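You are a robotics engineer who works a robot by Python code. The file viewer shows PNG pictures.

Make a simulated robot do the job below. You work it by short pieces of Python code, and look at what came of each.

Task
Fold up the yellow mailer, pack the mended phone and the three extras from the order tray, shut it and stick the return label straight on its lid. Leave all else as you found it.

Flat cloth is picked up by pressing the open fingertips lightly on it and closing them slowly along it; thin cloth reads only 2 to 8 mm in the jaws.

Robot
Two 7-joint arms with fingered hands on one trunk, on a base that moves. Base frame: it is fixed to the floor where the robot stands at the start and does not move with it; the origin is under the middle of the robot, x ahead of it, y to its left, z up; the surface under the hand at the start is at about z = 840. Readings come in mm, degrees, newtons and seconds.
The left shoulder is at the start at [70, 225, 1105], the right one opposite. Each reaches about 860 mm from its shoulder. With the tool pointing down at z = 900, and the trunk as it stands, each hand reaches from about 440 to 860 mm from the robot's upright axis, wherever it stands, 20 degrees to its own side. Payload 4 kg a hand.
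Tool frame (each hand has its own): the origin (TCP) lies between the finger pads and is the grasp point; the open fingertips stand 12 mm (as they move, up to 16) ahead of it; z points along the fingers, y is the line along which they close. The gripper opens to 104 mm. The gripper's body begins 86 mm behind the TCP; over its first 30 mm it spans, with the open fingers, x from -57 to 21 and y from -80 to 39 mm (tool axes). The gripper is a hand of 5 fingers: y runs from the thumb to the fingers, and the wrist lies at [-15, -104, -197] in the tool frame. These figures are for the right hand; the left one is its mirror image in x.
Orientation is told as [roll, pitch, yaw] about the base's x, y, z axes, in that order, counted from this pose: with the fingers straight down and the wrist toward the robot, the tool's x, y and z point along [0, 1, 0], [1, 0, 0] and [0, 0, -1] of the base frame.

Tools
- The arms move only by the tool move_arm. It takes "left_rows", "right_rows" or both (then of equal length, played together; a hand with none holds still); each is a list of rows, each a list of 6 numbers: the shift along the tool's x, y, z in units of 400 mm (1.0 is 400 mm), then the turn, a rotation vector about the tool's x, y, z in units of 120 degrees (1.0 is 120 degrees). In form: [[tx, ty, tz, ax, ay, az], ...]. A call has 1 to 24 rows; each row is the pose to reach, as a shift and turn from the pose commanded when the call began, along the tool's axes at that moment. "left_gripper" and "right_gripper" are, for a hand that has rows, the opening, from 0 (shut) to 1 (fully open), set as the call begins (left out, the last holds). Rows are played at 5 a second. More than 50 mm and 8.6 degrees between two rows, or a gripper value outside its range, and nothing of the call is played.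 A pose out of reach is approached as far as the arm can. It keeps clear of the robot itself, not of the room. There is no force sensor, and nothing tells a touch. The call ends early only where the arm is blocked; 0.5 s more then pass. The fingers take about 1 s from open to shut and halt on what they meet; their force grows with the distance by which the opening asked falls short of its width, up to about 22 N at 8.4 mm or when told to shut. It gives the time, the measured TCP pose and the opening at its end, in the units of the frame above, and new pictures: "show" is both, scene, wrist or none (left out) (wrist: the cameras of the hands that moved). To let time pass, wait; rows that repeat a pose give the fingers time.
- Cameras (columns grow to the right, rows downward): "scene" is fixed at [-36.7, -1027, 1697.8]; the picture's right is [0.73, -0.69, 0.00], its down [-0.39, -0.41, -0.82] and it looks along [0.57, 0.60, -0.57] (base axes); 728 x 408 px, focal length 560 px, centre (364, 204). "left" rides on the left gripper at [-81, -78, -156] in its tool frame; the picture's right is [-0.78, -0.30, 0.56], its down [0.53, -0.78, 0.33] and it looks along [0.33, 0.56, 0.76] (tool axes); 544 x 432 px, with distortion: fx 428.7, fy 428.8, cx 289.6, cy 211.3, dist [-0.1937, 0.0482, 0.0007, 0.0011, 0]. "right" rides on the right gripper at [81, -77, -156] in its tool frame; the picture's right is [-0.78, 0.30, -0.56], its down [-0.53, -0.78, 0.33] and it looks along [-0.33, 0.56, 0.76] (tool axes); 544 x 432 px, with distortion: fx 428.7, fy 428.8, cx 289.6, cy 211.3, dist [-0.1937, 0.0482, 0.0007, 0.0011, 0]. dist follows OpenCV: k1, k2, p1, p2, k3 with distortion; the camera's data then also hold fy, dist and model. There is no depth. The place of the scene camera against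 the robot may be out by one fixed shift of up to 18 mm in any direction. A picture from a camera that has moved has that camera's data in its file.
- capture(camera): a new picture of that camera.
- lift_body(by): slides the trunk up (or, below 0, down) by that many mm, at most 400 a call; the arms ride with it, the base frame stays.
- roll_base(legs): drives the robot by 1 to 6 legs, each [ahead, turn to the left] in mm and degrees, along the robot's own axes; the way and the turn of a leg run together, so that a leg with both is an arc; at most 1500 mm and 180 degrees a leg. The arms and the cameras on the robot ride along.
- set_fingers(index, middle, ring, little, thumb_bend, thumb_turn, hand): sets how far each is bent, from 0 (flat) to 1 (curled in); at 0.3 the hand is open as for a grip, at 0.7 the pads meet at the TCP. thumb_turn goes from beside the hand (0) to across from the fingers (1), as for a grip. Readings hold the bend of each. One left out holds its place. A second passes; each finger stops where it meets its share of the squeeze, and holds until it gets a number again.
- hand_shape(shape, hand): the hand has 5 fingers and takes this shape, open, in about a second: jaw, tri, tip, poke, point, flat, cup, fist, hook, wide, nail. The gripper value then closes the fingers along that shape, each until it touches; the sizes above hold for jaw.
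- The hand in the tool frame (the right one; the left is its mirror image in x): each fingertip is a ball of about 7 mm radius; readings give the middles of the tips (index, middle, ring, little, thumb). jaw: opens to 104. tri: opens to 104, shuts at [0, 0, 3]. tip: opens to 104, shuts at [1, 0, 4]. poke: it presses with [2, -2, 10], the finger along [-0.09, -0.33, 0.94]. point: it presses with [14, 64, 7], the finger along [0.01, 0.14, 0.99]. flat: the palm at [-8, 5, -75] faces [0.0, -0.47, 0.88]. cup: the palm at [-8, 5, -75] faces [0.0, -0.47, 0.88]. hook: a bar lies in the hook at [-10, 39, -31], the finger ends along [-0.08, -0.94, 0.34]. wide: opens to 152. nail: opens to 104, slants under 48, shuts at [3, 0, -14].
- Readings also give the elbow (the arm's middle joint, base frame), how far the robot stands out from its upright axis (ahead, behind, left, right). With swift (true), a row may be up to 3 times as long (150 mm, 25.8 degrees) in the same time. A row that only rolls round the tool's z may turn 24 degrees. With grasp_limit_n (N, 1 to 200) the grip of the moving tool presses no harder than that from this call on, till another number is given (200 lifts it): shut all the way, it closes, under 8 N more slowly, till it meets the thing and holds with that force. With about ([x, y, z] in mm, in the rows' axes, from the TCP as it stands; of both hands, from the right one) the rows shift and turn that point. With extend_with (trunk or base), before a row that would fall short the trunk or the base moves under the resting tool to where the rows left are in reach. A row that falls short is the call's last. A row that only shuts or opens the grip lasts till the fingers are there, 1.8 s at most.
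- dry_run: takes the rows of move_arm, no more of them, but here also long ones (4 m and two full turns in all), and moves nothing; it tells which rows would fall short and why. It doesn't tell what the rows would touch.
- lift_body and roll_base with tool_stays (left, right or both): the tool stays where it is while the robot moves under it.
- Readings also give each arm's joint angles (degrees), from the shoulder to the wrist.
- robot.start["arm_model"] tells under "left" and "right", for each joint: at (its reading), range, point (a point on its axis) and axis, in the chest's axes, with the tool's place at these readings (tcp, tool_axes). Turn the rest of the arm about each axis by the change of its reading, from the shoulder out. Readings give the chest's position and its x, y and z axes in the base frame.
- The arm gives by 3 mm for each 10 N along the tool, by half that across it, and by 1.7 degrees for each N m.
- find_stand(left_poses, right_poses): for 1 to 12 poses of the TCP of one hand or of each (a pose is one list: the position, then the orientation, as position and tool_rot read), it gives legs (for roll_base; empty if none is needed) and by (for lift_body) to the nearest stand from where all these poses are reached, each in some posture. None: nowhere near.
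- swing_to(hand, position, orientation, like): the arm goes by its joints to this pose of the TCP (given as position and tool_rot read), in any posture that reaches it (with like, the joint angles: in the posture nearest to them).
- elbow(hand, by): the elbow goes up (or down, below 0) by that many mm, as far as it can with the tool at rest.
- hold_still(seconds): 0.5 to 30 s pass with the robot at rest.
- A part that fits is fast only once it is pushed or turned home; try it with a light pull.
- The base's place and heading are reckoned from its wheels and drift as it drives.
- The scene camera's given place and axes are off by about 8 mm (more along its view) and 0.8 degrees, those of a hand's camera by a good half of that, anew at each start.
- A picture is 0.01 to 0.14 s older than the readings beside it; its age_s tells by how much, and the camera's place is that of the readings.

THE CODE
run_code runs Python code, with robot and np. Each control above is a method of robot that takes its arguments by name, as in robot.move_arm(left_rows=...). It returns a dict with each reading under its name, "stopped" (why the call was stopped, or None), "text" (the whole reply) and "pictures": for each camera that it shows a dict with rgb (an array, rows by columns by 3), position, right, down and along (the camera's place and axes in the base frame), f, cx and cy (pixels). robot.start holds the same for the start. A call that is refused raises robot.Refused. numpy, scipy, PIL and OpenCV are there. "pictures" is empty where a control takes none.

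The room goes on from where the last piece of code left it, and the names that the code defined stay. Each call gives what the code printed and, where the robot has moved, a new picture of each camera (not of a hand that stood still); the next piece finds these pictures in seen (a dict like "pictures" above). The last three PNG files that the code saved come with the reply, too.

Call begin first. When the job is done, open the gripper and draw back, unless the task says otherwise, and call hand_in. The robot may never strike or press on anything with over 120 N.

Request:
begin()

```text
The code runs in /workdir/runs/start0.
clock: 0.0
left_position: [524.5, 195.9, 1060.4]
left_tool_rot: [0.0, 0.0, 0.0]
left_gripper_width: 103.5
left_shape: jaw
left_bend: [0.3, 0.3, 0.3, 0.3, 0.3, 0.97]
left_fingertips: [[-5.6, 57.9, 1.9], [11.0, 58.8, 4.0], [27.8, 60.0, -0.1], [43.3, 56.4, -18.8], [0.0, -59.0, 2.1]]
left_joint angles: [72.7, 37.1, -36.6, 114.2, 55.0, -115.2, 48.8]
left_elbow: [333.2, 417.3, 1041.7]
right_position: [472.2, -253.5, 1038.6]
right_tool_rot: [0.1, 0.0, 0.0]
right_gripper_width: 103.6
right_shape: jaw
right_bend: [0.3, 0.3, 0.3, 0.3, 0.3, 0.97]
right_fingertips: [[6.3, 58.4, 3.9], [-11.1, 59.1, 4.0], [-26.8, 59.4, 0.1], [-42.8, 57.3, -19.0], [0.0, -58.8, 1.6]]
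right_joint angles: [61.6, 48.3, -25.3, 125.9, 60.9, -115.1, 47.5]
right_elbow: [275.7, -464.8, 1015.1]
trunk travel left (down, up): [-600.0, 340.0]
robot x, y, heading: [2.3, -0.3, -0.1]
stands out: [600.0, 270.0, 493.0, 546.0]
chest position: [0.1, 0.3, 1104.1]
chest axes: [[1.0, 0.0, -0.0002], [0.0, 1.0, 0.0], [0.0002, 0.0, 1.0]]
at 0 s; pictures: scene, right, left
```

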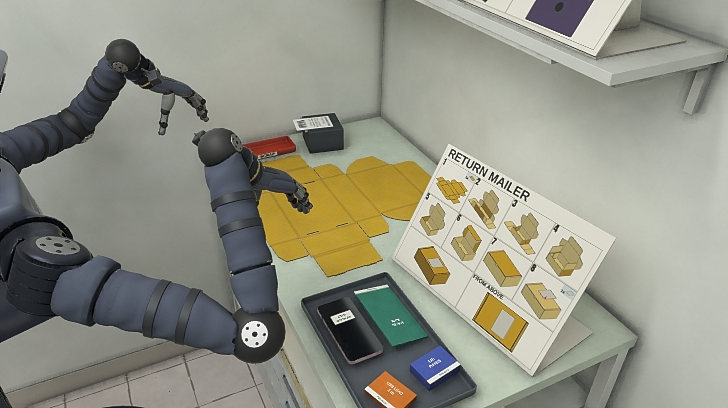

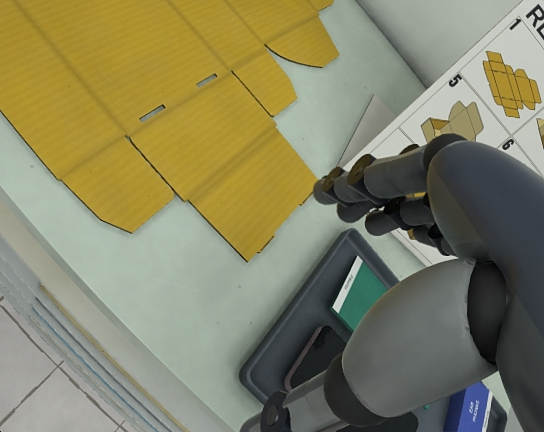

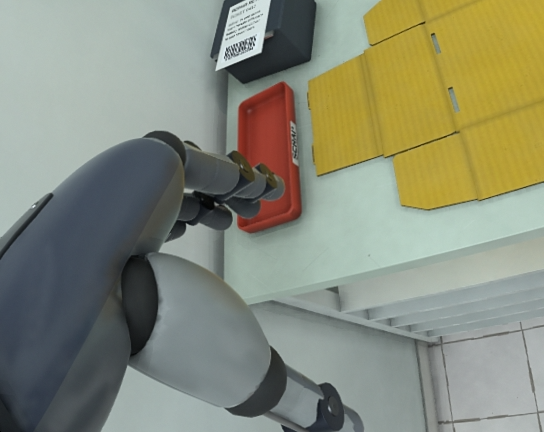

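```python
import json, cv2
from PIL import Image
print(robot.start.keys())
for k,v in robot.start.items():
    if k not in('pictures','text'): print(k, v)
for k,v in robot.start['pictures'].items():
    print(k,{a:(b if a!='rgb' else b.shape) for a,b in v.items()})
im=robot.start['pictures']['scene']['rgb']
Image.fromarray(im[130:390,380:630]).resize((1250,1300),Image.LANCZOS).save('a.png')
Image.fromarray(im[90:408,220:500]).resize((1120,1272),Image.LANCZOS).save('b.png')
print([m for m in dir(robot) if not m.startswith('_')])
```

```text
dict_keys(['stopped', 'text', 'clock', 'left_position', 'left_tool_rot', 'left_gripper_width', 'left_shape', 'left_bend', 'left_fingertips', 'left_joint angles', 'left_elbow', 'right_position', 'right_tool_rot', 'right_gripper_width', 'right_shape', 'right_bend', 'right_fingertips', 'right_joint angles', 'right_elbow', 'trunk travel left (down, up)', 'robot x, y, heading', 'stands out', 'chest position', 'chest axes', 'pictures', 'arm_model'])
stopped None
clock 0.0
left_position [524.5, 195.9, 1060.4]
left_tool_rot [0.0, 0.0, 0.0]
left_gripper_width 103.5
left_shape jaw
left_bend [0.3, 0.3, 0.3, 0.3, 0.3, 0.97]
left_fingertips [[-5.6, 57.9, 1.9], [11.0, 58.8, 4.0], [27.8, 60.0, -0.1], [43.3, 56.4, -18.8], [0.0, -59.0, 2.1]]
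left_joint angles [72.7, 37.1, -36.6, 114.2, 55.0, -115.2, 48.8]
left_elbow [333.2, 417.3, 1041.7]
right_position [472.2, -253.5, 1038.6]
right_tool_rot [0.1, 0.0, 0.0]
right_gripper_width 103.6
right_shape jaw
right_bend [0.3, 0.3, 0.3, 0.3, 0.3, 0.97]
right_fingertips [[6.3, 58.4, 3.9], [-11.1, 59.1, 4.0], [-26.8, 59.4, 0.1], [-42.8, 57.3, -19.0], [0.0, -58.8, 1.6]]
right_joint angles [61.6, 48.3, -25.3, 125.9, 60.9, -115.1, 47.5]
right_elbow [275.7, -464.8, 1015.1]
trunk travel left (down, up) [-600.0, 340.0]
robot x, y, heading [2.3, -0.3, -0.1]
stands out [600.0, 270.0, 493.0, 546.0]
chest position [0.1, 0.3, 1104.1]
chest axes [[1.0, 0.0, -0.0002], [0.0, 1.0, 0.0], [0.0002, 0.0, 1.0]]
arm_model {'left': {'at': [72.68, 37.14, -36.61, 114.15, 55.02, -115.17, 48.79], 'range': [[-66.0, 170.0], [-23.0, 147.0], [-147.0, 147.0], [2.0, 144.0], [-164.0, 164.0], [-115.0, 115.0], [-172.0, 172.0]], 'point': [[69.8, 155.0, 0.1], [69.8, 225.0, 0.1], [145.2, 284.8, -23.4], [332.6, 414.7, -65.0], [373.1, 354.3, 5.3], [419.5, 210.8, 152.6], [452.6, 210.8, 108.7]], 'axis': [[0.0, -1.0, 0.0], [0.2975, 0.0, 0.9547], [-0.7611, -0.6037, 0.2372], [0.2852, -0.6399, -0.7136], [-0.2202, 0.6808, -0.6985], [-0.6008, -0.6589, -0.4528], [-0.6019, 0.0, 0.7986]], 'slides': [False, False, False, False, False, False, False], 'tcp': [524.0, 195.8, -44.6], 'tool_axes': [[0.0, 1.0, 0.0], [1.0, 0.0, 0.0001], [0.0001, 0.0, -1.0]]}, 'right': {'at': [61.56, 48.3, -25.29, 125.86, 60.93, -115.11, 47.52], 'range': [[-66.0, 170.0], [-23.0, 147.0], [-147.0, 147.0], [2.0, 144.0], [-164.0, 164.0], [-115.0, 115.0], [-172.0, 172.0]], 'point': [[69.8, -155.0, 0.1], [69.8, -225.0, 0.1], [127.7, -298.9, -31.3], [277.1, -465.7, -91.6], [318.1, -408.2, -19.0], [367.3, -267.5, 130.0], [400.4, -267.5, 86.0]], 'axis': [[0.0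, -1.0, 0.0], [-0.4761, 0.0, -0.8794], [0.585, -0.7466, -0.3167], [-0.3903, -0.6015, 0.6971], [0.2335, 0.6677, 0.7069], [0.5889, -0.6756, 0.4436], [0.6016, -0.0002, -0.7988]], 'slides': [False, False, False, False, False, False, False], 'tcp': [471.7, -252.5, -67.3], 'tool_axes': [[0.0004, 1.0, 0.0], [1.0, -0.0004, -0.0003], [-0.0003, 0.0, -1.0]]}}
scene {'position': array([  -36.7, -1027. ,  1697.8]), 'right': array([ 0.7282, -0.6854,  0.    ]), 'down': array([-0.3878, -0.412 , -0.8246]), 'along': array([ 0.5652,  0.6004, -0.5657]), 'f': 560.5, 'cx': 364.0, 'cy': 204.0, 'age_s': 0.118, 'rgb': (408, 728, 3)}
right {'position': array([ 394.6, -172.5, 1193.2]), 'right': array([ 0.2964, -0.7762,  0.5564]), 'down': array([-0.7773, -0.5346, -0.3317]), 'along': array([ 0.5548, -0.3341, -0.7619]), 'f': 428.7, 'cx': 289.6, 'cy': 211.3, 'fy': 428.8, 'dist': array([-0.1937,  0.0482,  0.0007,  0.0011,  0.    ]), 'model': 'radial', 'age_s': 0.139, 'rgb': (432, 544, 3)}
left {'position': array([ 446.6,  114.5, 1216.9]), 'right': array([-0.2948, -0.7763, -0.5572]), 'down': array([-0.7772,  0.534 , -0.3327]), 'along': array([ 0.5559,  0.335 , -0.7608]), 'f': 428.7, 'cx': 289.6, 'cy': 211.3, 'fy': 428.8, 'dist': array([-0.1937,  0.0482,  0.0007,  0.0011,  0.    ]), 'model': 'radial', 'age_s': 0.109, 'rgb': (432, 544, 3)}
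['Refused', 'start']
at 0 s; pictures: a.png, b.png
```

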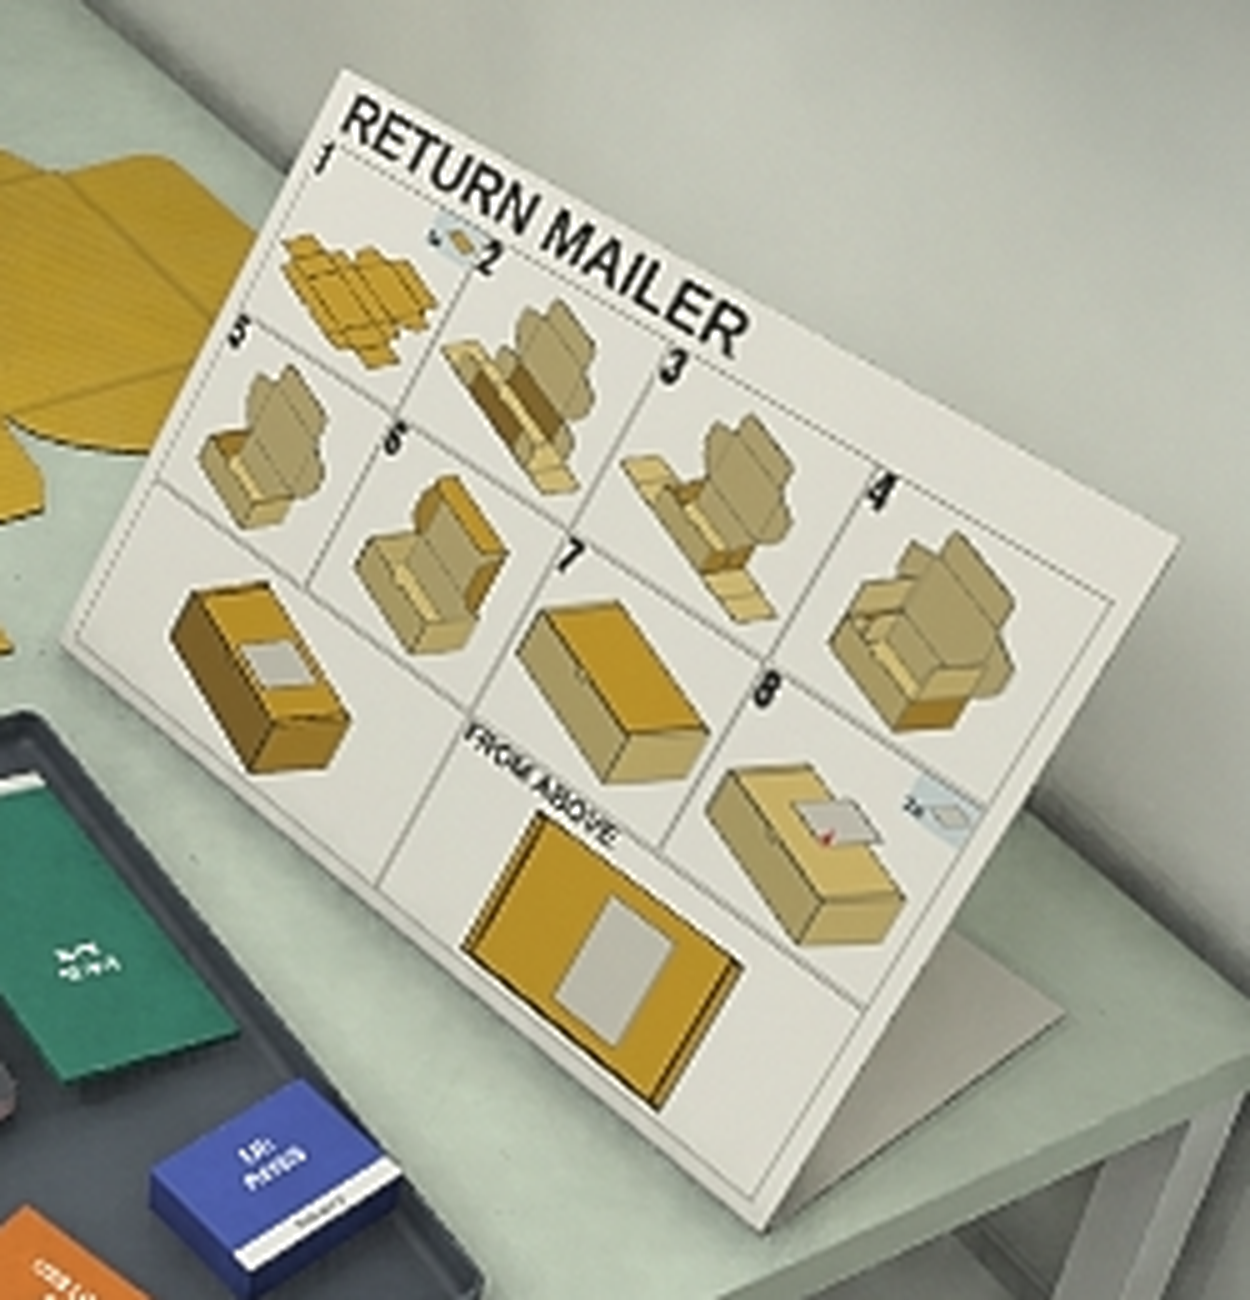

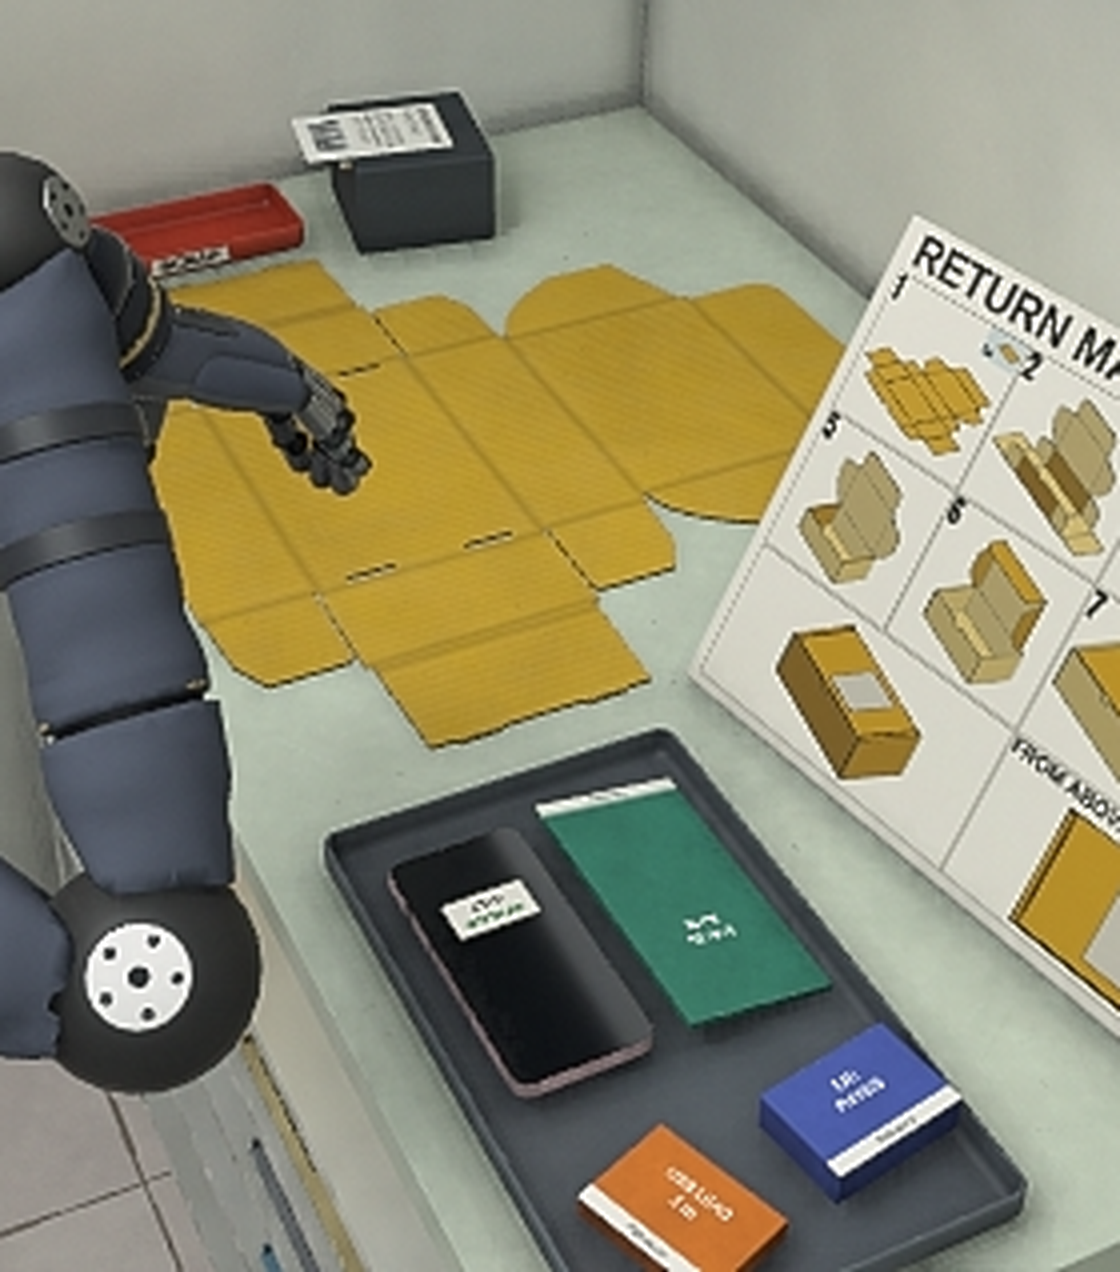

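```python
import os,time
from scipy.spatial.transform import Rotation as Rot, Slerp
np.set_printoptions(precision=1,suppress=True,linewidth=160)
R0=np.array([[0,1,0],[1,0,0],[0,0,-1.]]).T
def rpy2R(r): return Rot.from_euler('xyz',r,degrees=True).as_matrix()@R0
def R2rpy(R): return Rot.from_matrix(R@R0.T).as_euler('xyz',degrees=True)
def A(x): return np.array(x,float)
def Kd(c):
    K=A([[c['f'],0,c['cx']],[0,c.get('fy',c['f']),c['cy']],[0,0,1]])
    return K,A(c.get('dist',np.zeros(5)))
def camR(c):
    M=np.stack([c['right'],c['down'],c['along']],1).astype(float)
    u,_,vt=np.linalg.svd(M); return u@vt
def proj(c,P):
    P=np.atleast_2d(A(P)); q=(P-A(c['position']))@camR(c)
    K,d=Kd(c); z=np.maximum(q[:,2],1e-3); x=q[:,0]/z;y=q[:,1]/z; r2=x*x+y*y
    k=1+d[0]*r2+d[1]*r2**2
    xd=x*k+2*d[2]*x*y+d[3]*(r2+2*x*x); yd=y*k+d[2]*(r2+2*y*y)+2*d[3]*x*y
    return np.stack([K[0,0]*xd+K[0,2],K[1,1]*yd+K[1,2]],1)
def ray(c,uv):
    K,d=Kd(c); uv=np.atleast_2d(A(uv))
    p=cv2.undistortPointsIter(uv.reshape(-1,1,2),K,d,None,None,(cv2.TERM_CRITERIA_COUNT,50,0)).reshape(-1,2)
    v=np.c_[p,np.ones(len(p))]@camR(c).T
    return v/np.linalg.norm(v,axis=1,keepdims=True)
def onz(c,uv,z=840):
    v=ray(c,uv); o=A(c['position']); return o+v*((z-o[2])/v[:,2])[:,None]
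def tri(obs):
    M=np.zeros((3,3));b=np.zeros(3)
    for c,uv in obs:
        v=ray(c,uv)[0];P=np.eye(3)-np.outer(v,v);M+=P;b+=P@A(c['position'])
    p=np.linalg.solve(M,b)
    return p,[float(np.round(np.linalg.norm(np.cross(p-A(c['position']),ray(c,uv)[0])),1)) for c,uv in obs]
def ortho(c,xr,yr,z=840,s=2,grid=50):
    # picture: up = +x, left = +y
    xs=xr[1]-np.arange(int((xr[1]-xr[0])*s))/s; ys=yr[1]-np.arange(int((yr[1]-yr[0])*s))/s
    X,Y=np.meshgrid(xs,ys,indexing='ij'); P=np.stack([X.ravel(),Y.ravel(),np.full(X.size,z)],1)
    uv=proj(c,P).astype(np.float32)
    o=cv2.remap(c['rgb'],uv[:,0].reshape(X.shape),uv[:,1].reshape(X.shape),cv2.INTER_CUBIC)
    if grid:
        o2=o.copy()
        for x in range(int(np.ceil(xr[0]/grid)*grid),int(xr[1]),grid):
            r=int((xr[1]-x)*s);cv2.line(o2,(0,r),(o.shape[1],r),(255,0,255),1)
        for y in range(int(np.ceil(yr[0]/grid)*grid),int(yr[1]),grid):
            r=int((yr[1]-y)*s);cv2.line(o2,(r,0),(r,o.shape[0]),(255,0,255),1)
        o=cv2.addWeighted(o,.65,o2,.35,0)
        for x in range(int(np.ceil(xr[0]/grid)*grid),int(xr[1]),grid):
            r=int((xr[1]-x)*s);cv2.putText(o,str(x),(2,r-2),0,.45,(255,0,0),1)
        for y in range(int(np.ceil(yr[0]/grid)*grid),int(yr[1]),grid):
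            r=int((yr[1]-y)*s);cv2.putText(o,str(y),(r+2,12),0,.45,(0,0,255),1)
    return o
def save(im,n,k=1):
    if k!=1: im=cv2.resize(im,None,fx=k,fy=k,interpolation=cv2.INTER_CUBIC)
    Image.fromarray(im).save(n)
def crop(c,u0,v0,u1,v1,k=4,n='c.png',tick=True):
    im=cv2.resize(c['rgb'][v0:v1,u0:u1],None,fx=k,fy=k,interpolation=cv2.INTER_CUBIC)
    if tick:
        st=20 if k<5 else 10
        for u in range((u0//st+1)*st,u1,st):
            x=int((u-u0+.5)*k);cv2.line(im,(x,0),(x,8),(255,0,0),1);cv2.putText(im,str(u),(x-12,20),0,.4,(255,0,0),1)
        for v in range((v0//st+1)*st,v1,st):
            y=int((v-v0+.5)*k);cv2.line(im,(0,y),(8,y),(255,0,0),1);cv2.putText(im,str(v),(10,y+4),0,.4,(255,0,0),1)
    if n: Image.fromarray(im).save(n)
    return im
S0=robot.start['pictures']
save(ortho(S0['scene'],(350,1100),(-800,500),s=1.1),'a.png')
save(ortho(S0['left'],(400,900),(-100,450),s=2),'b.png')
save(ortho(S0['right'],(400,900),(-500,100),s=2),'c.png')
```

```text
at 0 s; pictures: a.png, b.png, c.png
```

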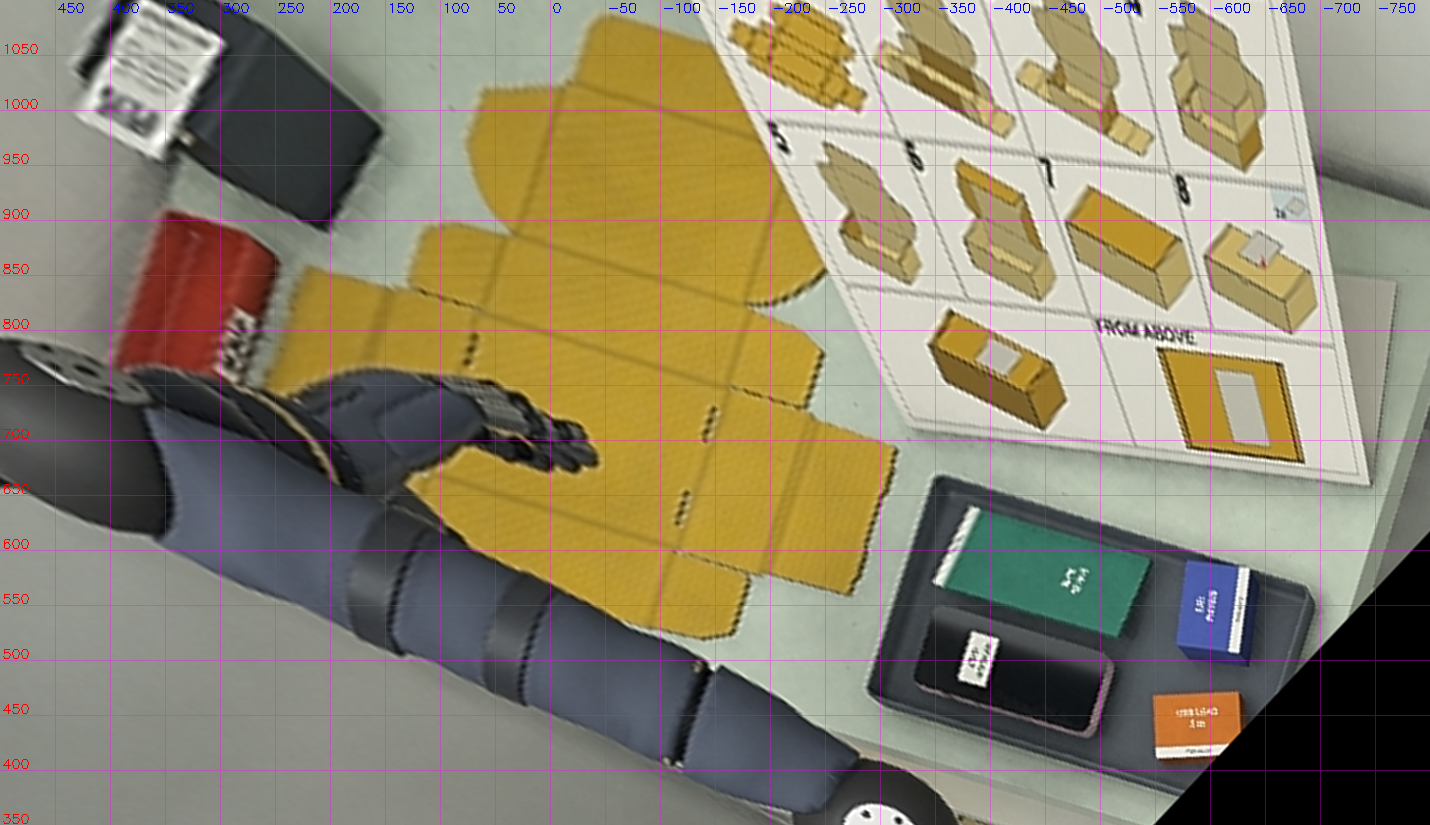

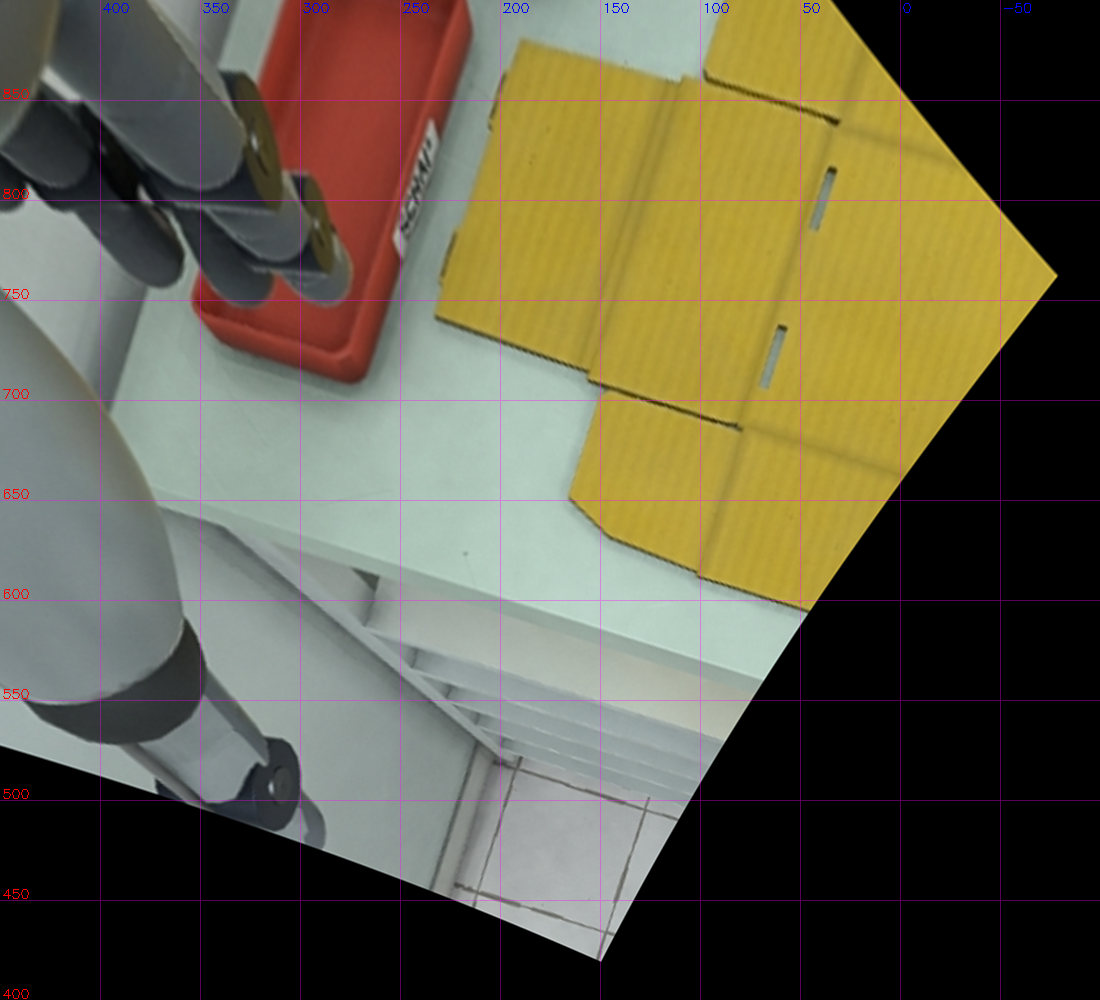

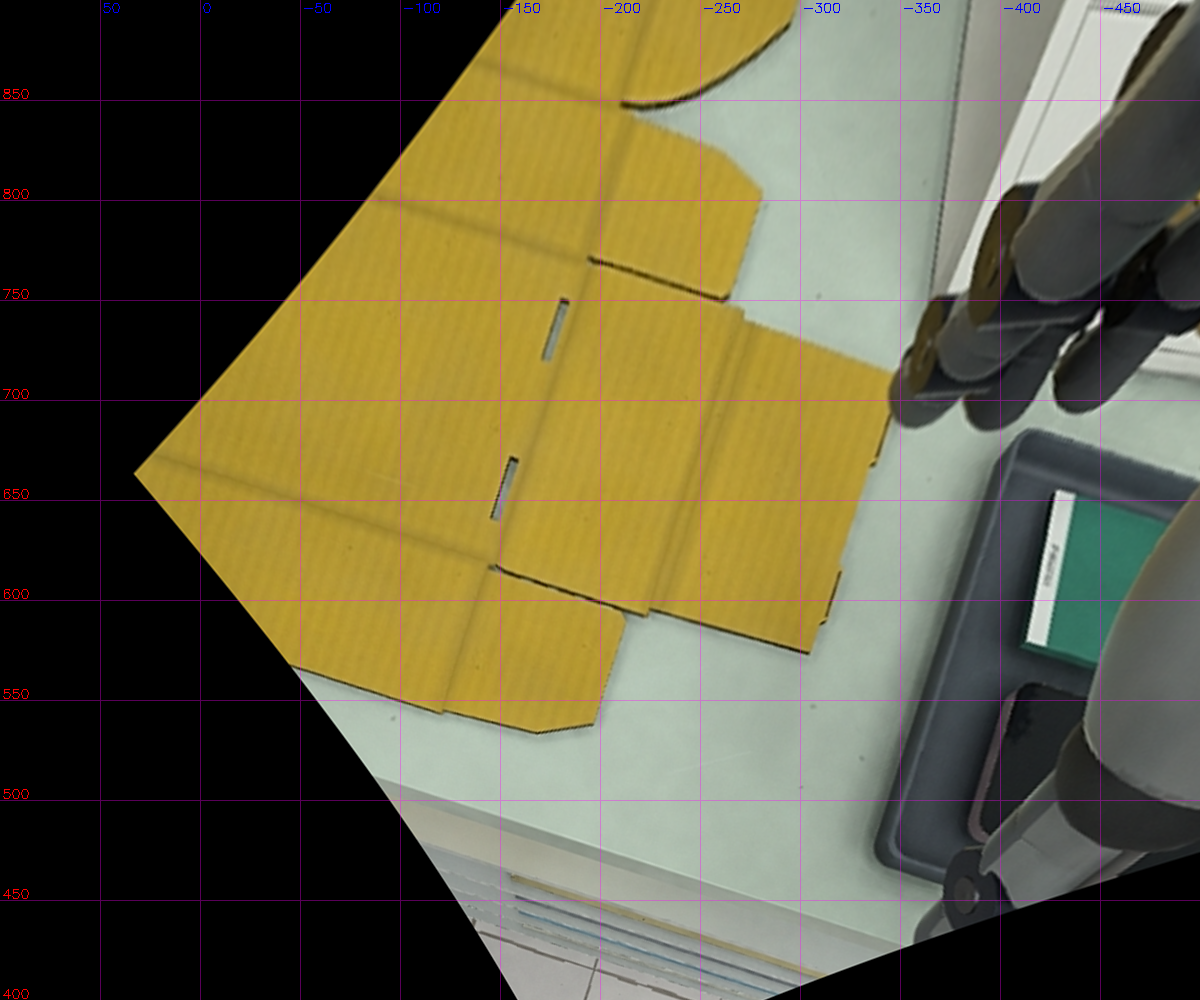

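```python
CMD={h:(A(robot.start[h+'_position']),rpy2R(robot.start[h+'_tool_rot'])) for h in('left','right')}
LAST=dict(robot.start)
def meas(h,r=None):
    r=r or LAST; return A(r[h+'_position']),rpy2R(r[h+'_tool_rot'])
def upd(r):
    for k,v in r.items():
        if k!='pictures': LAST[k]=v
    return r
def sync(h=None):
    for hh in ([h] if h else ['left','right']): CMD[hh]=meas(hh)
def tips(h):
    p,R=meas(h); return p+A(LAST[h+'_fingertips'])@R.T
def st(hs=('left','right')):
    for h in hs:
        p,R=meas(h); e=p-CMD[h][0]; ea=np.degrees(Rot.from_matrix(R@CMD[h][1].T).as_rotvec())
        print(h,p,A(LAST[h+'_tool_rot']),'w',LAST[h+'_gripper_width'],'err',e,ea,'q',A(LAST[h+'_joint angles']).round().astype(int),'elb',A(LAST[h+'_elbow']).round())
def interp(a,b,t):
    rv=Rot.from_matrix(b[1]@a[1].T).as_rotvec()
    return a[0]+(b[0]-a[0])*t, Rot.from_rotvec(rv*t).as_matrix()@a[1]
def nsteps(a,b,mm,deg):
    return max(1,int(np.ceil(max(np.linalg.norm(b[0]-a[0])/mm,np.degrees(Rot.from_matrix(b[1]@a[1].T).magnitude())/deg)-1e-6)))
def torows(base,ps):
    p0,Rb=base
    return [list(map(float,np.r_[Rb.T@(p-p0)/400,np.degrees(Rot.from_matrix(Rb.T@R).as_rotvec())/120])) for p,R in ps]
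def play(paths,grip={},**kw):
    n=len(next(iter(paths.values()))); i=0; r=None
    while i<n:
        m=min(24,n-i)
        # keep rotation vectors moderate
        for h,ps in paths.items():
            for j in range(m):
                if np.degrees(Rot.from_matrix(CMD[h][1].T@ps[i+j][1]).magnitude())>110: m=max(1,j);break
        a={h+'_rows':torows(CMD[h],ps[i:i+m]) for h,ps in paths.items()}
        if i==0:
            for h,g in grip.items(): a[h+'_gripper']=g
        r=upd(robot.move_arm(**a,**kw))
        for h,ps in paths.items(): CMD[h]=ps[i+m-1]
        if r['stopped']:
            print('STOPPED:',r['stopped']); 
            for h in paths: sync(h)
            return r
        i+=m
    return r
def mv(L=None,R=None,mm=35,deg=7,gl=None,gr=None,quiet=False,**kw):
    T={h:(t if isinstance(t,list) else [t]) for h,t in(('left',L),('right',R)) if t is not None}
    k=max(len(t) for t in T.values()); paths={h:[] for h in T}; cur={h:CMD[h] for h in T}
    for j in range(k):
        tg={}
        for h,t in T.items():
            p,Rm=t[min(j,len(t)-1)]
            Rm=cur[h][1] if Rm is None else (A(Rm) if np.ndim(Rm)==2 else rpy2R(Rm))
            tg[h]=(cur[h][0] if p is None else A(p),Rm)
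        n=max(nsteps(cur[h],tg[h],mm,deg) for h in T)
        for h in T:
            paths[h]+=[interp(cur[h],tg[h],(i+1)/n) for i in range(n)]; cur[h]=tg[h]
    g={h:v for h,v in(('left',gl),('right',gr)) if v is not None}
    r=play(paths,g,**kw)
    if not quiet: st(list(T))
    return r
def cap(n): 
    r=robot.capture(camera=n); return r['pictures'][n]
CAM={}
for h in('left','right'):
    c=S0[h];p,R=meas(h,robot.start); CAM[h]=(R.T@(A(c['position'])-p),R.T@camR(c)); print(h,CAM[h][0],np.round(CAM[h][1].T*100))
def lookpose(h,cp,tg,up,uv=None):
    # camera at cp, pixel uv onto tg, picture's up as near 'up' as can be
    z=A(tg)-A(cp);z/=np.linalg.norm(z); x=np.cross(z,A(up));x/=np.linalg.norm(x);y=np.cross(z,x)
    Rc=np.stack([x,y,z],1)
    if uv is not None:
        d=A([(uv[0]-289.6)/428.7,(uv[1]-211.3)/428.7,1]);d/=np.linalg.norm(d)
        ax=np.cross(d,[0,0,1]);Rc=Rc@Rot.from_rotvec(ax/np.linalg.norm(ax)*np.arccos(d[2])).as_matrix()
    Rt=Rc@CAM[h][1].T
    return A(cp)-Rt@CAM[h][0],Rt
def dry(L=None,R=None):
    a={}
    for h,t in(('left',L),('right',R)):
        if t is not None:
            t=t if isinstance(t,list) else [t]
            a[h+'_rows']=torows(CMD[h],[(A(p),A(r) if np.ndim(r)==2 else rpy2R(r)) for p,r in t])
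    r=robot.dry_run(**a); print(r['text']); return r
for up in ([0,0,1],[0,-.5,1],[0,-1,1],[0,-1,.5]):
    P=lookpose('right',[480,-480,1220],[800,-570,950],up,(200,150)); print(P[0],R2rpy(P[1]))
```

```text
left [ -81.4  -77.9 -156.5] [[-78. -29.  56.]
 [ 53. -78.  33.]
 [ 33.  56.  76.]]
right [  81.3  -77.6 -154.5] [[-78.  30. -56.]
 [-54. -78.  33.]
 [-34.  55.  76.]]
[ 566.  -543.1 1061.6] [ 30.4  -9.9 -40.5]
[ 568.8 -508.6 1053.3] [ 48.9   3.1 -60.3]
[ 575.3 -489.7 1054.8] [ 57.2  12.6 -69.5]
[ 583.6 -474.8 1059.6] [ 63.5  22.  -76.7]
at 0 s; pictures: none, as the robot has not moved
```

```python
P=lookpose('right',[480,-480,1220],[800,-570,950],[0,0,1],(190,150))
PL=lookpose('left',[560,20,1330],[780,-70,840],[1,0.3,0],(340,170)); print(PL[0],R2rpy(PL[1]))
dry(R=P,L=PL)
```

```text
[ 582.6  -10.7 1141. ] [-39.9  23.7  32.9]
every row is in reach
left fingertips at the last pose, as now bent (base frame): [[631.0, 13.0, 1119.0], [621.0, 21.0, 1108.0], [611.0, 33.0, 1100.0], [597.0, 53.0, 1106.0], [537.0, -42.0, 1163.0]]
right fingertips at the last pose, as now bent (base frame): [[611.0, -578.0, 1072.0], [604.0, -591.0, 1063.0], [593.0, -604.0, 1059.0], [576.0, -619.0, 1067.0], [521.0, -507.0, 1049.0]]
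at 0 s; pictures: scene
```

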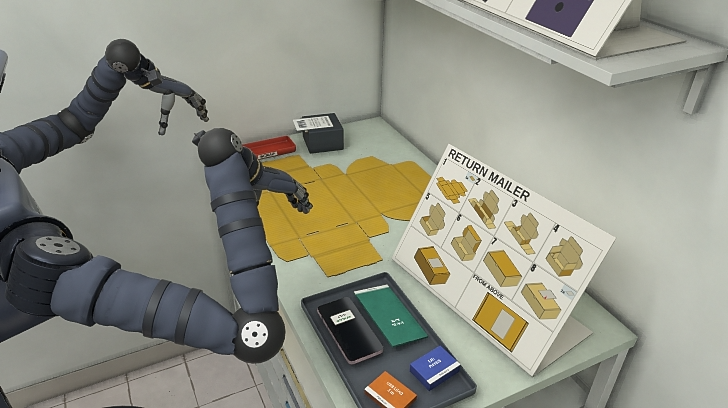

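```python
r=mv(L=PL,R=P,show='both')
V1=r['pictures']
save(V1['right']['rgb'],'a.png',2.5); save(V1['left']['rgb'],'b.png',2.5)
```

```text
left [ 581.1  -11.5 1141. ] [-39.9  23.4  32.7] w 103.5 err [-1.5 -0.8  0. ] [ 0.2 -0.2 -0.2] q [ 93  19 -55  91  67 -99 117] elb [ 386.  319. 1128.]
right [ 563.6 -545.3 1061. ] [ 29.6 -10.1 -41.2] w 103.7 err [-0.8  1.5 -1.2] [0.1 0.1 0.1] q [ 30  77   1  95  64 -69  53] elb [ 128. -545. 1045.]
at 2 s; pictures: scene, right, left, a.png, b.png
```

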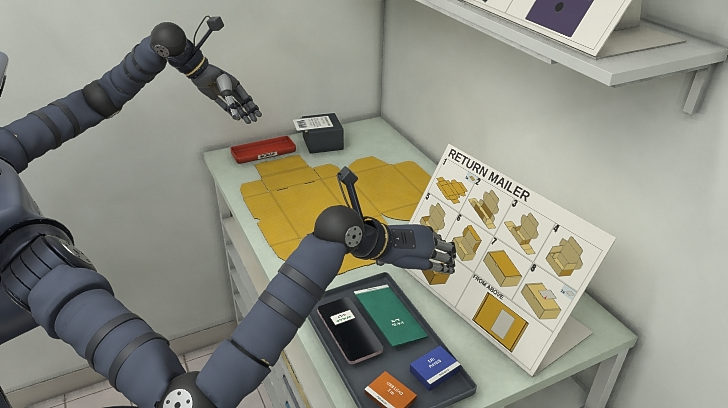

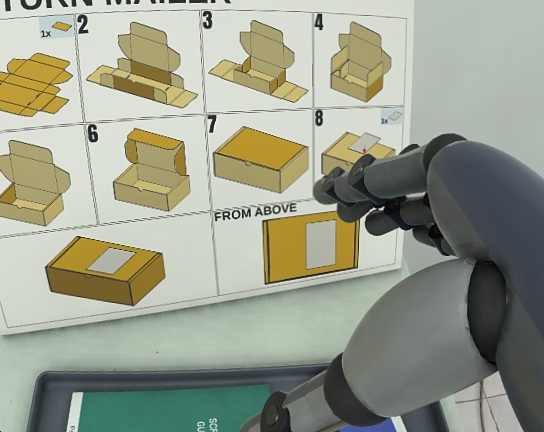

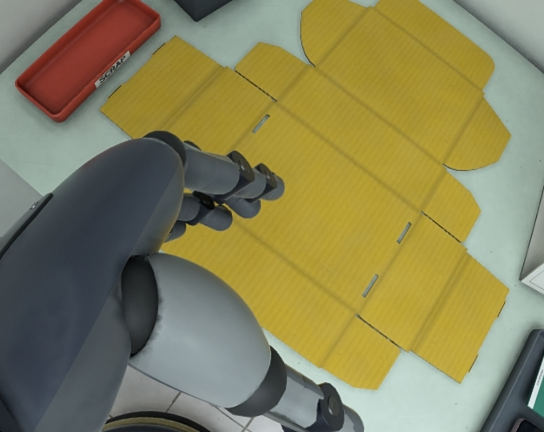

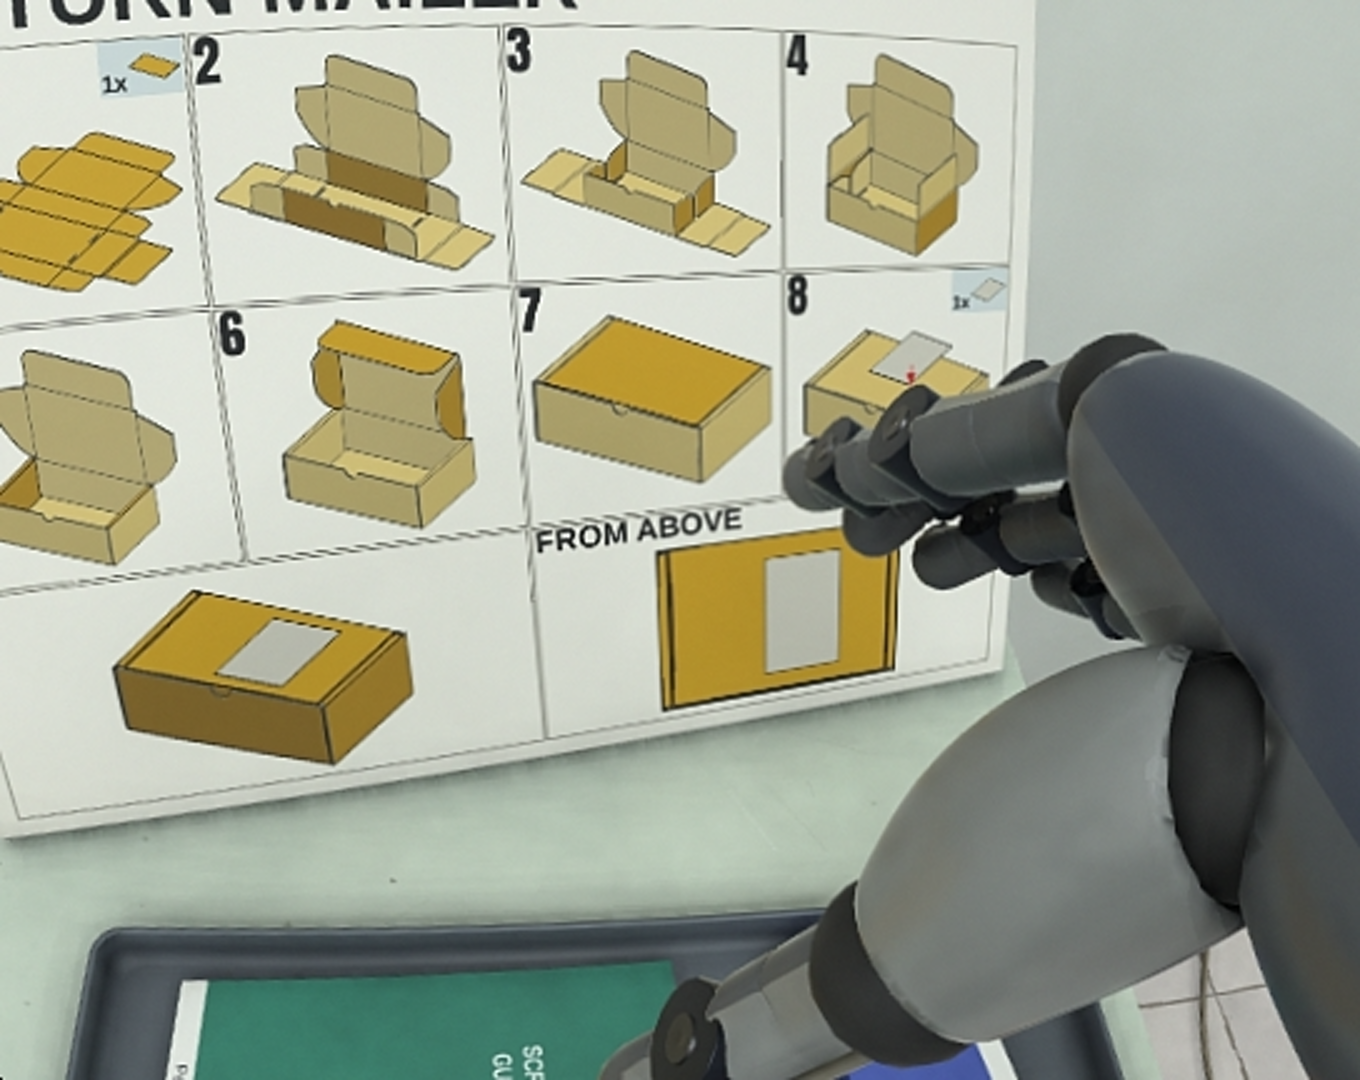

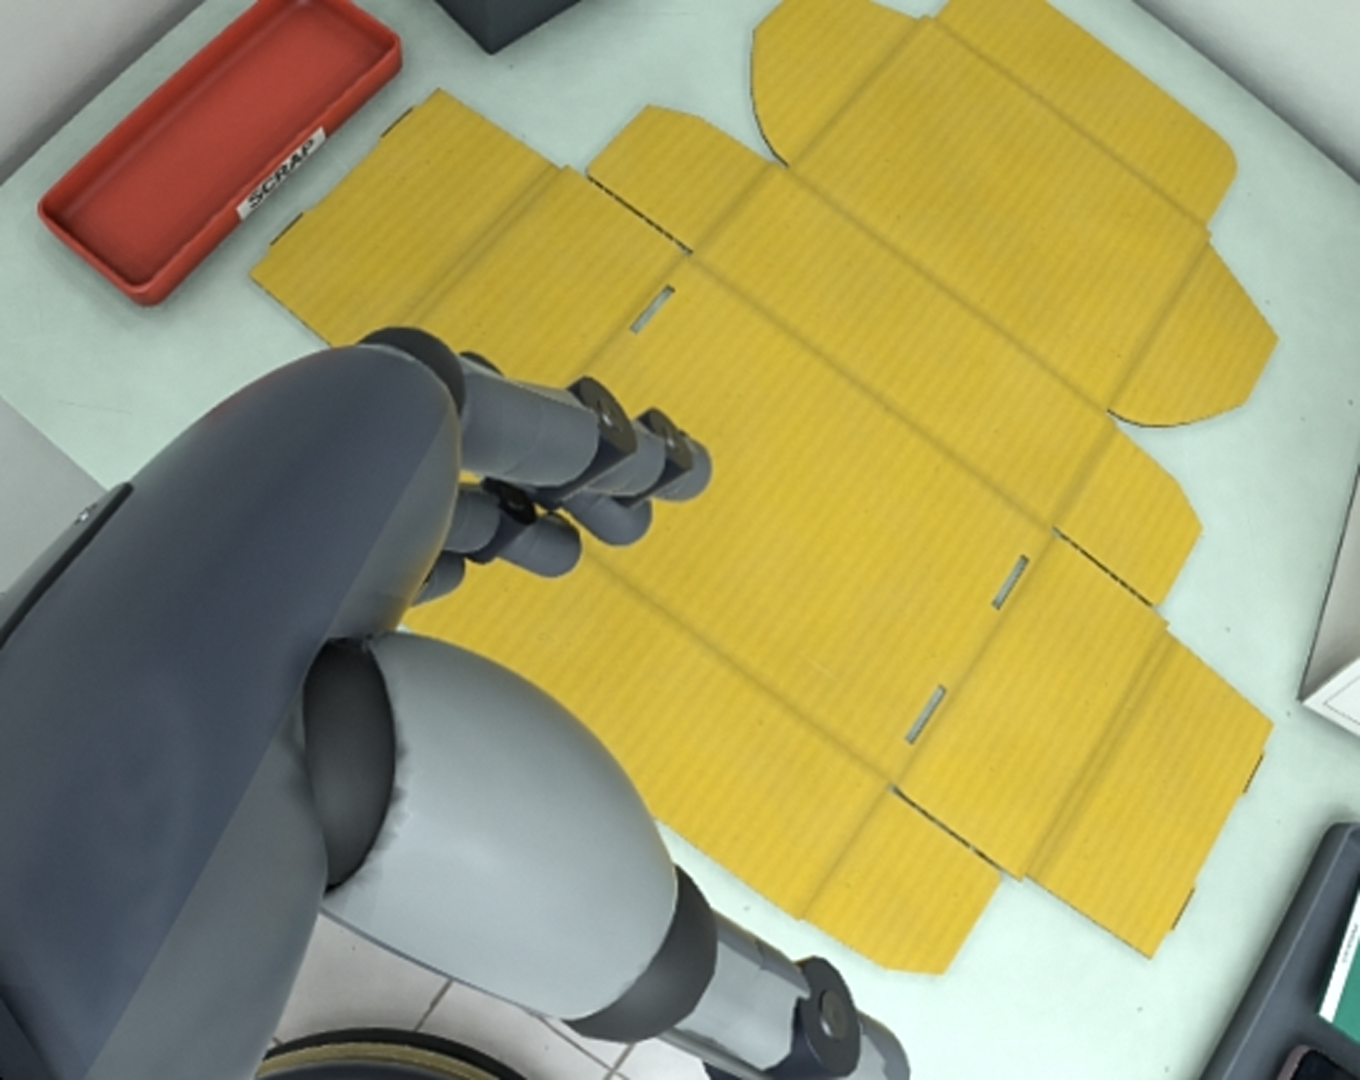

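```python
save(ortho(V1['left'],(500,1150),(-400,300),s=2),'a.png')
P=lookpose('right',[420,-470,1230],[540,-540,840],[1,-0.6,0],(170,150)); print(P[0],R2rpy(P[1]))
PL=lookpose('left',[600,130,1230],[900,230,860],[1,0.3,0],(380,130)); print(PL[0],R2rpy(PL[1]))
r=dry(R=P,L=PL)
```

```text
[ 397.2 -512.8 1045.3] [ 13.9  16.9 -58.8]
[ 647.5  187.5 1052.1] [-23.6   1.4  41.3]
every row is in reach
left fingertips at the last pose, as now bent (base frame): [[695.0, 221.0, 1050.0], [686.0, 233.0, 1042.0], [675.0, 246.0, 1039.0], [659.0, 260.0, 1051.0], [603.0, 148.0, 1052.0]]
right fingertips at the last pose, as now bent (base frame): [[431.0, -556.0, 1026.0], [417.0, -564.0, 1021.0], [402.0, -573.0, 1021.0], [387.0, -585.0, 1036.0], [368.0, -463.0, 1060.0]]
at 2 s; pictures: scene, a.png
```

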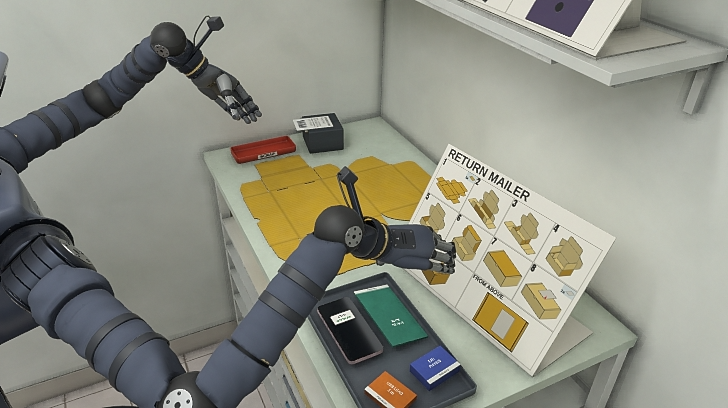

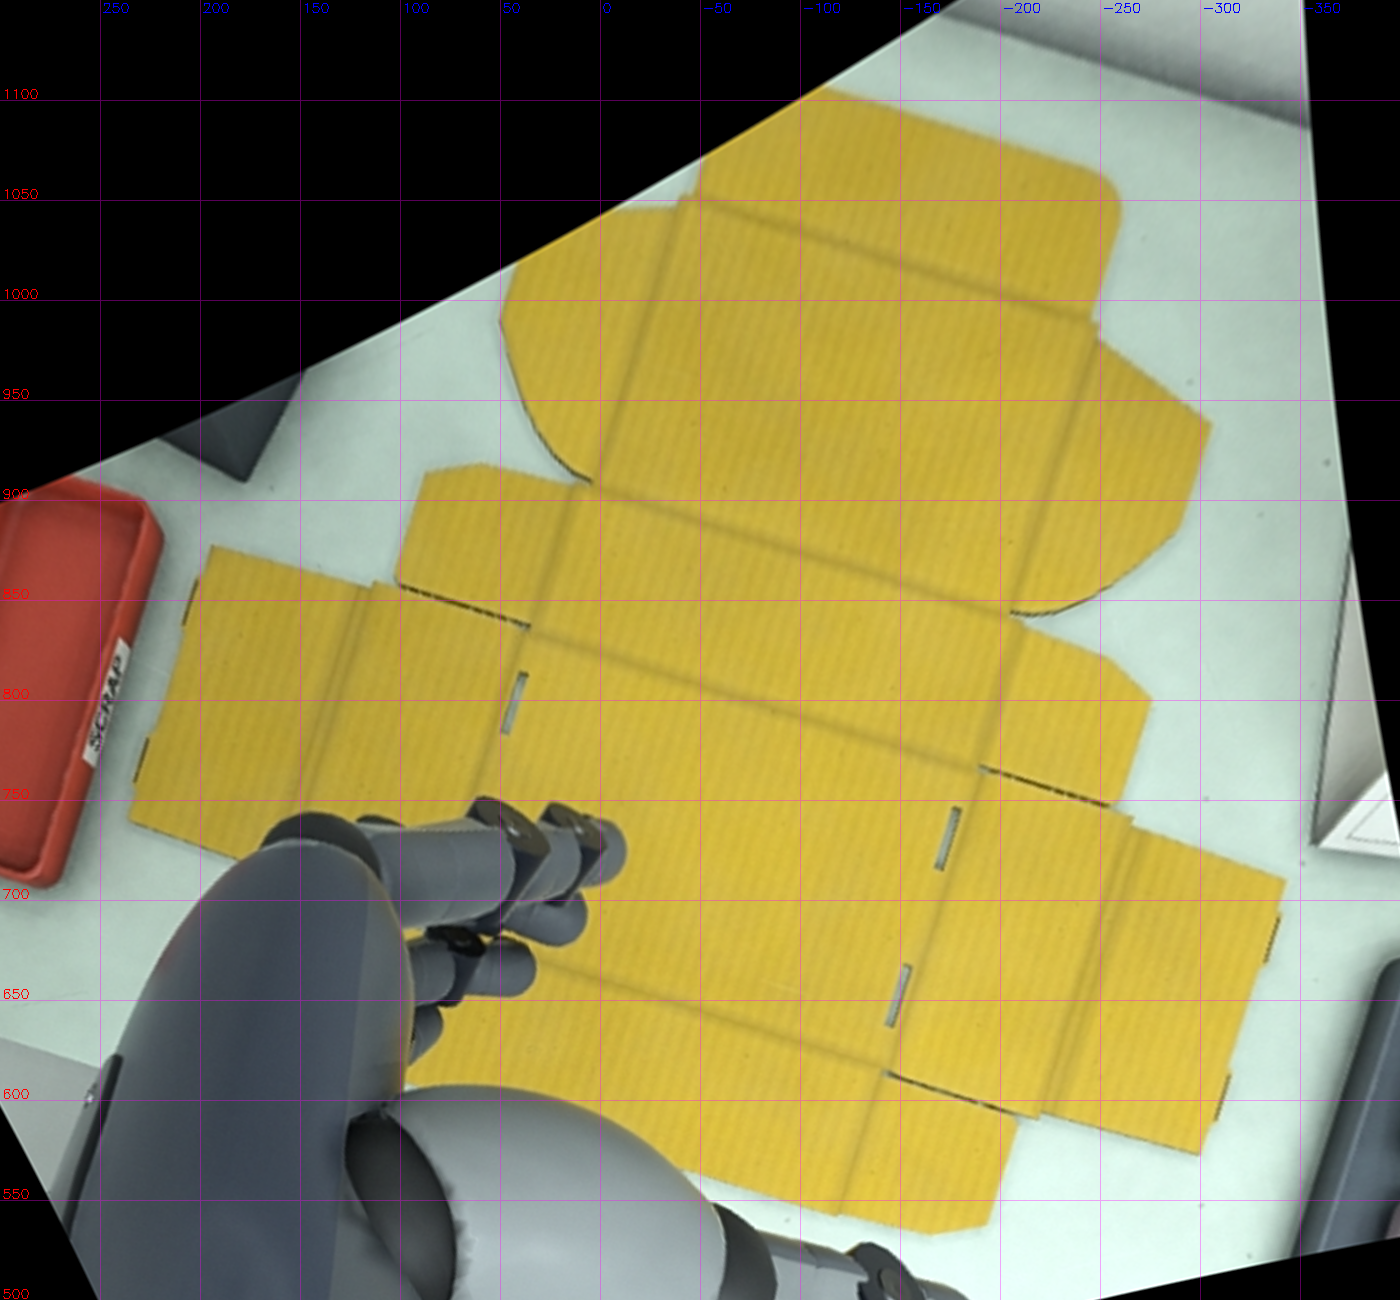

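```python
r=mv(L=PL,R=P,show='both')
V2=r['pictures']
save(V2['right']['rgb'],'a.png',2.5); save(V2['left']['rgb'],'b.png',2.5)
```

```text
left [ 648.6  187.4 1052.2] [-23.5   1.3  41.3] w 103.5 err [ 1.1 -0.1  0.1] [ 0.2  0.  -0. ] q [ 89  39 -66  96  52 -95  96] elb [ 338.  419. 1106.]
right [ 397.2 -514.9 1045.1] [ 14.  17. -59.] w 103.7 err [-0.  -2.1 -0.2] [ 0.1 -0.  -0.2] q [   5   78   35  109   73 -113   71] elb [  91. -551. 1053.]
at 4 s; pictures: scene, right, left, a.png, b.png
```

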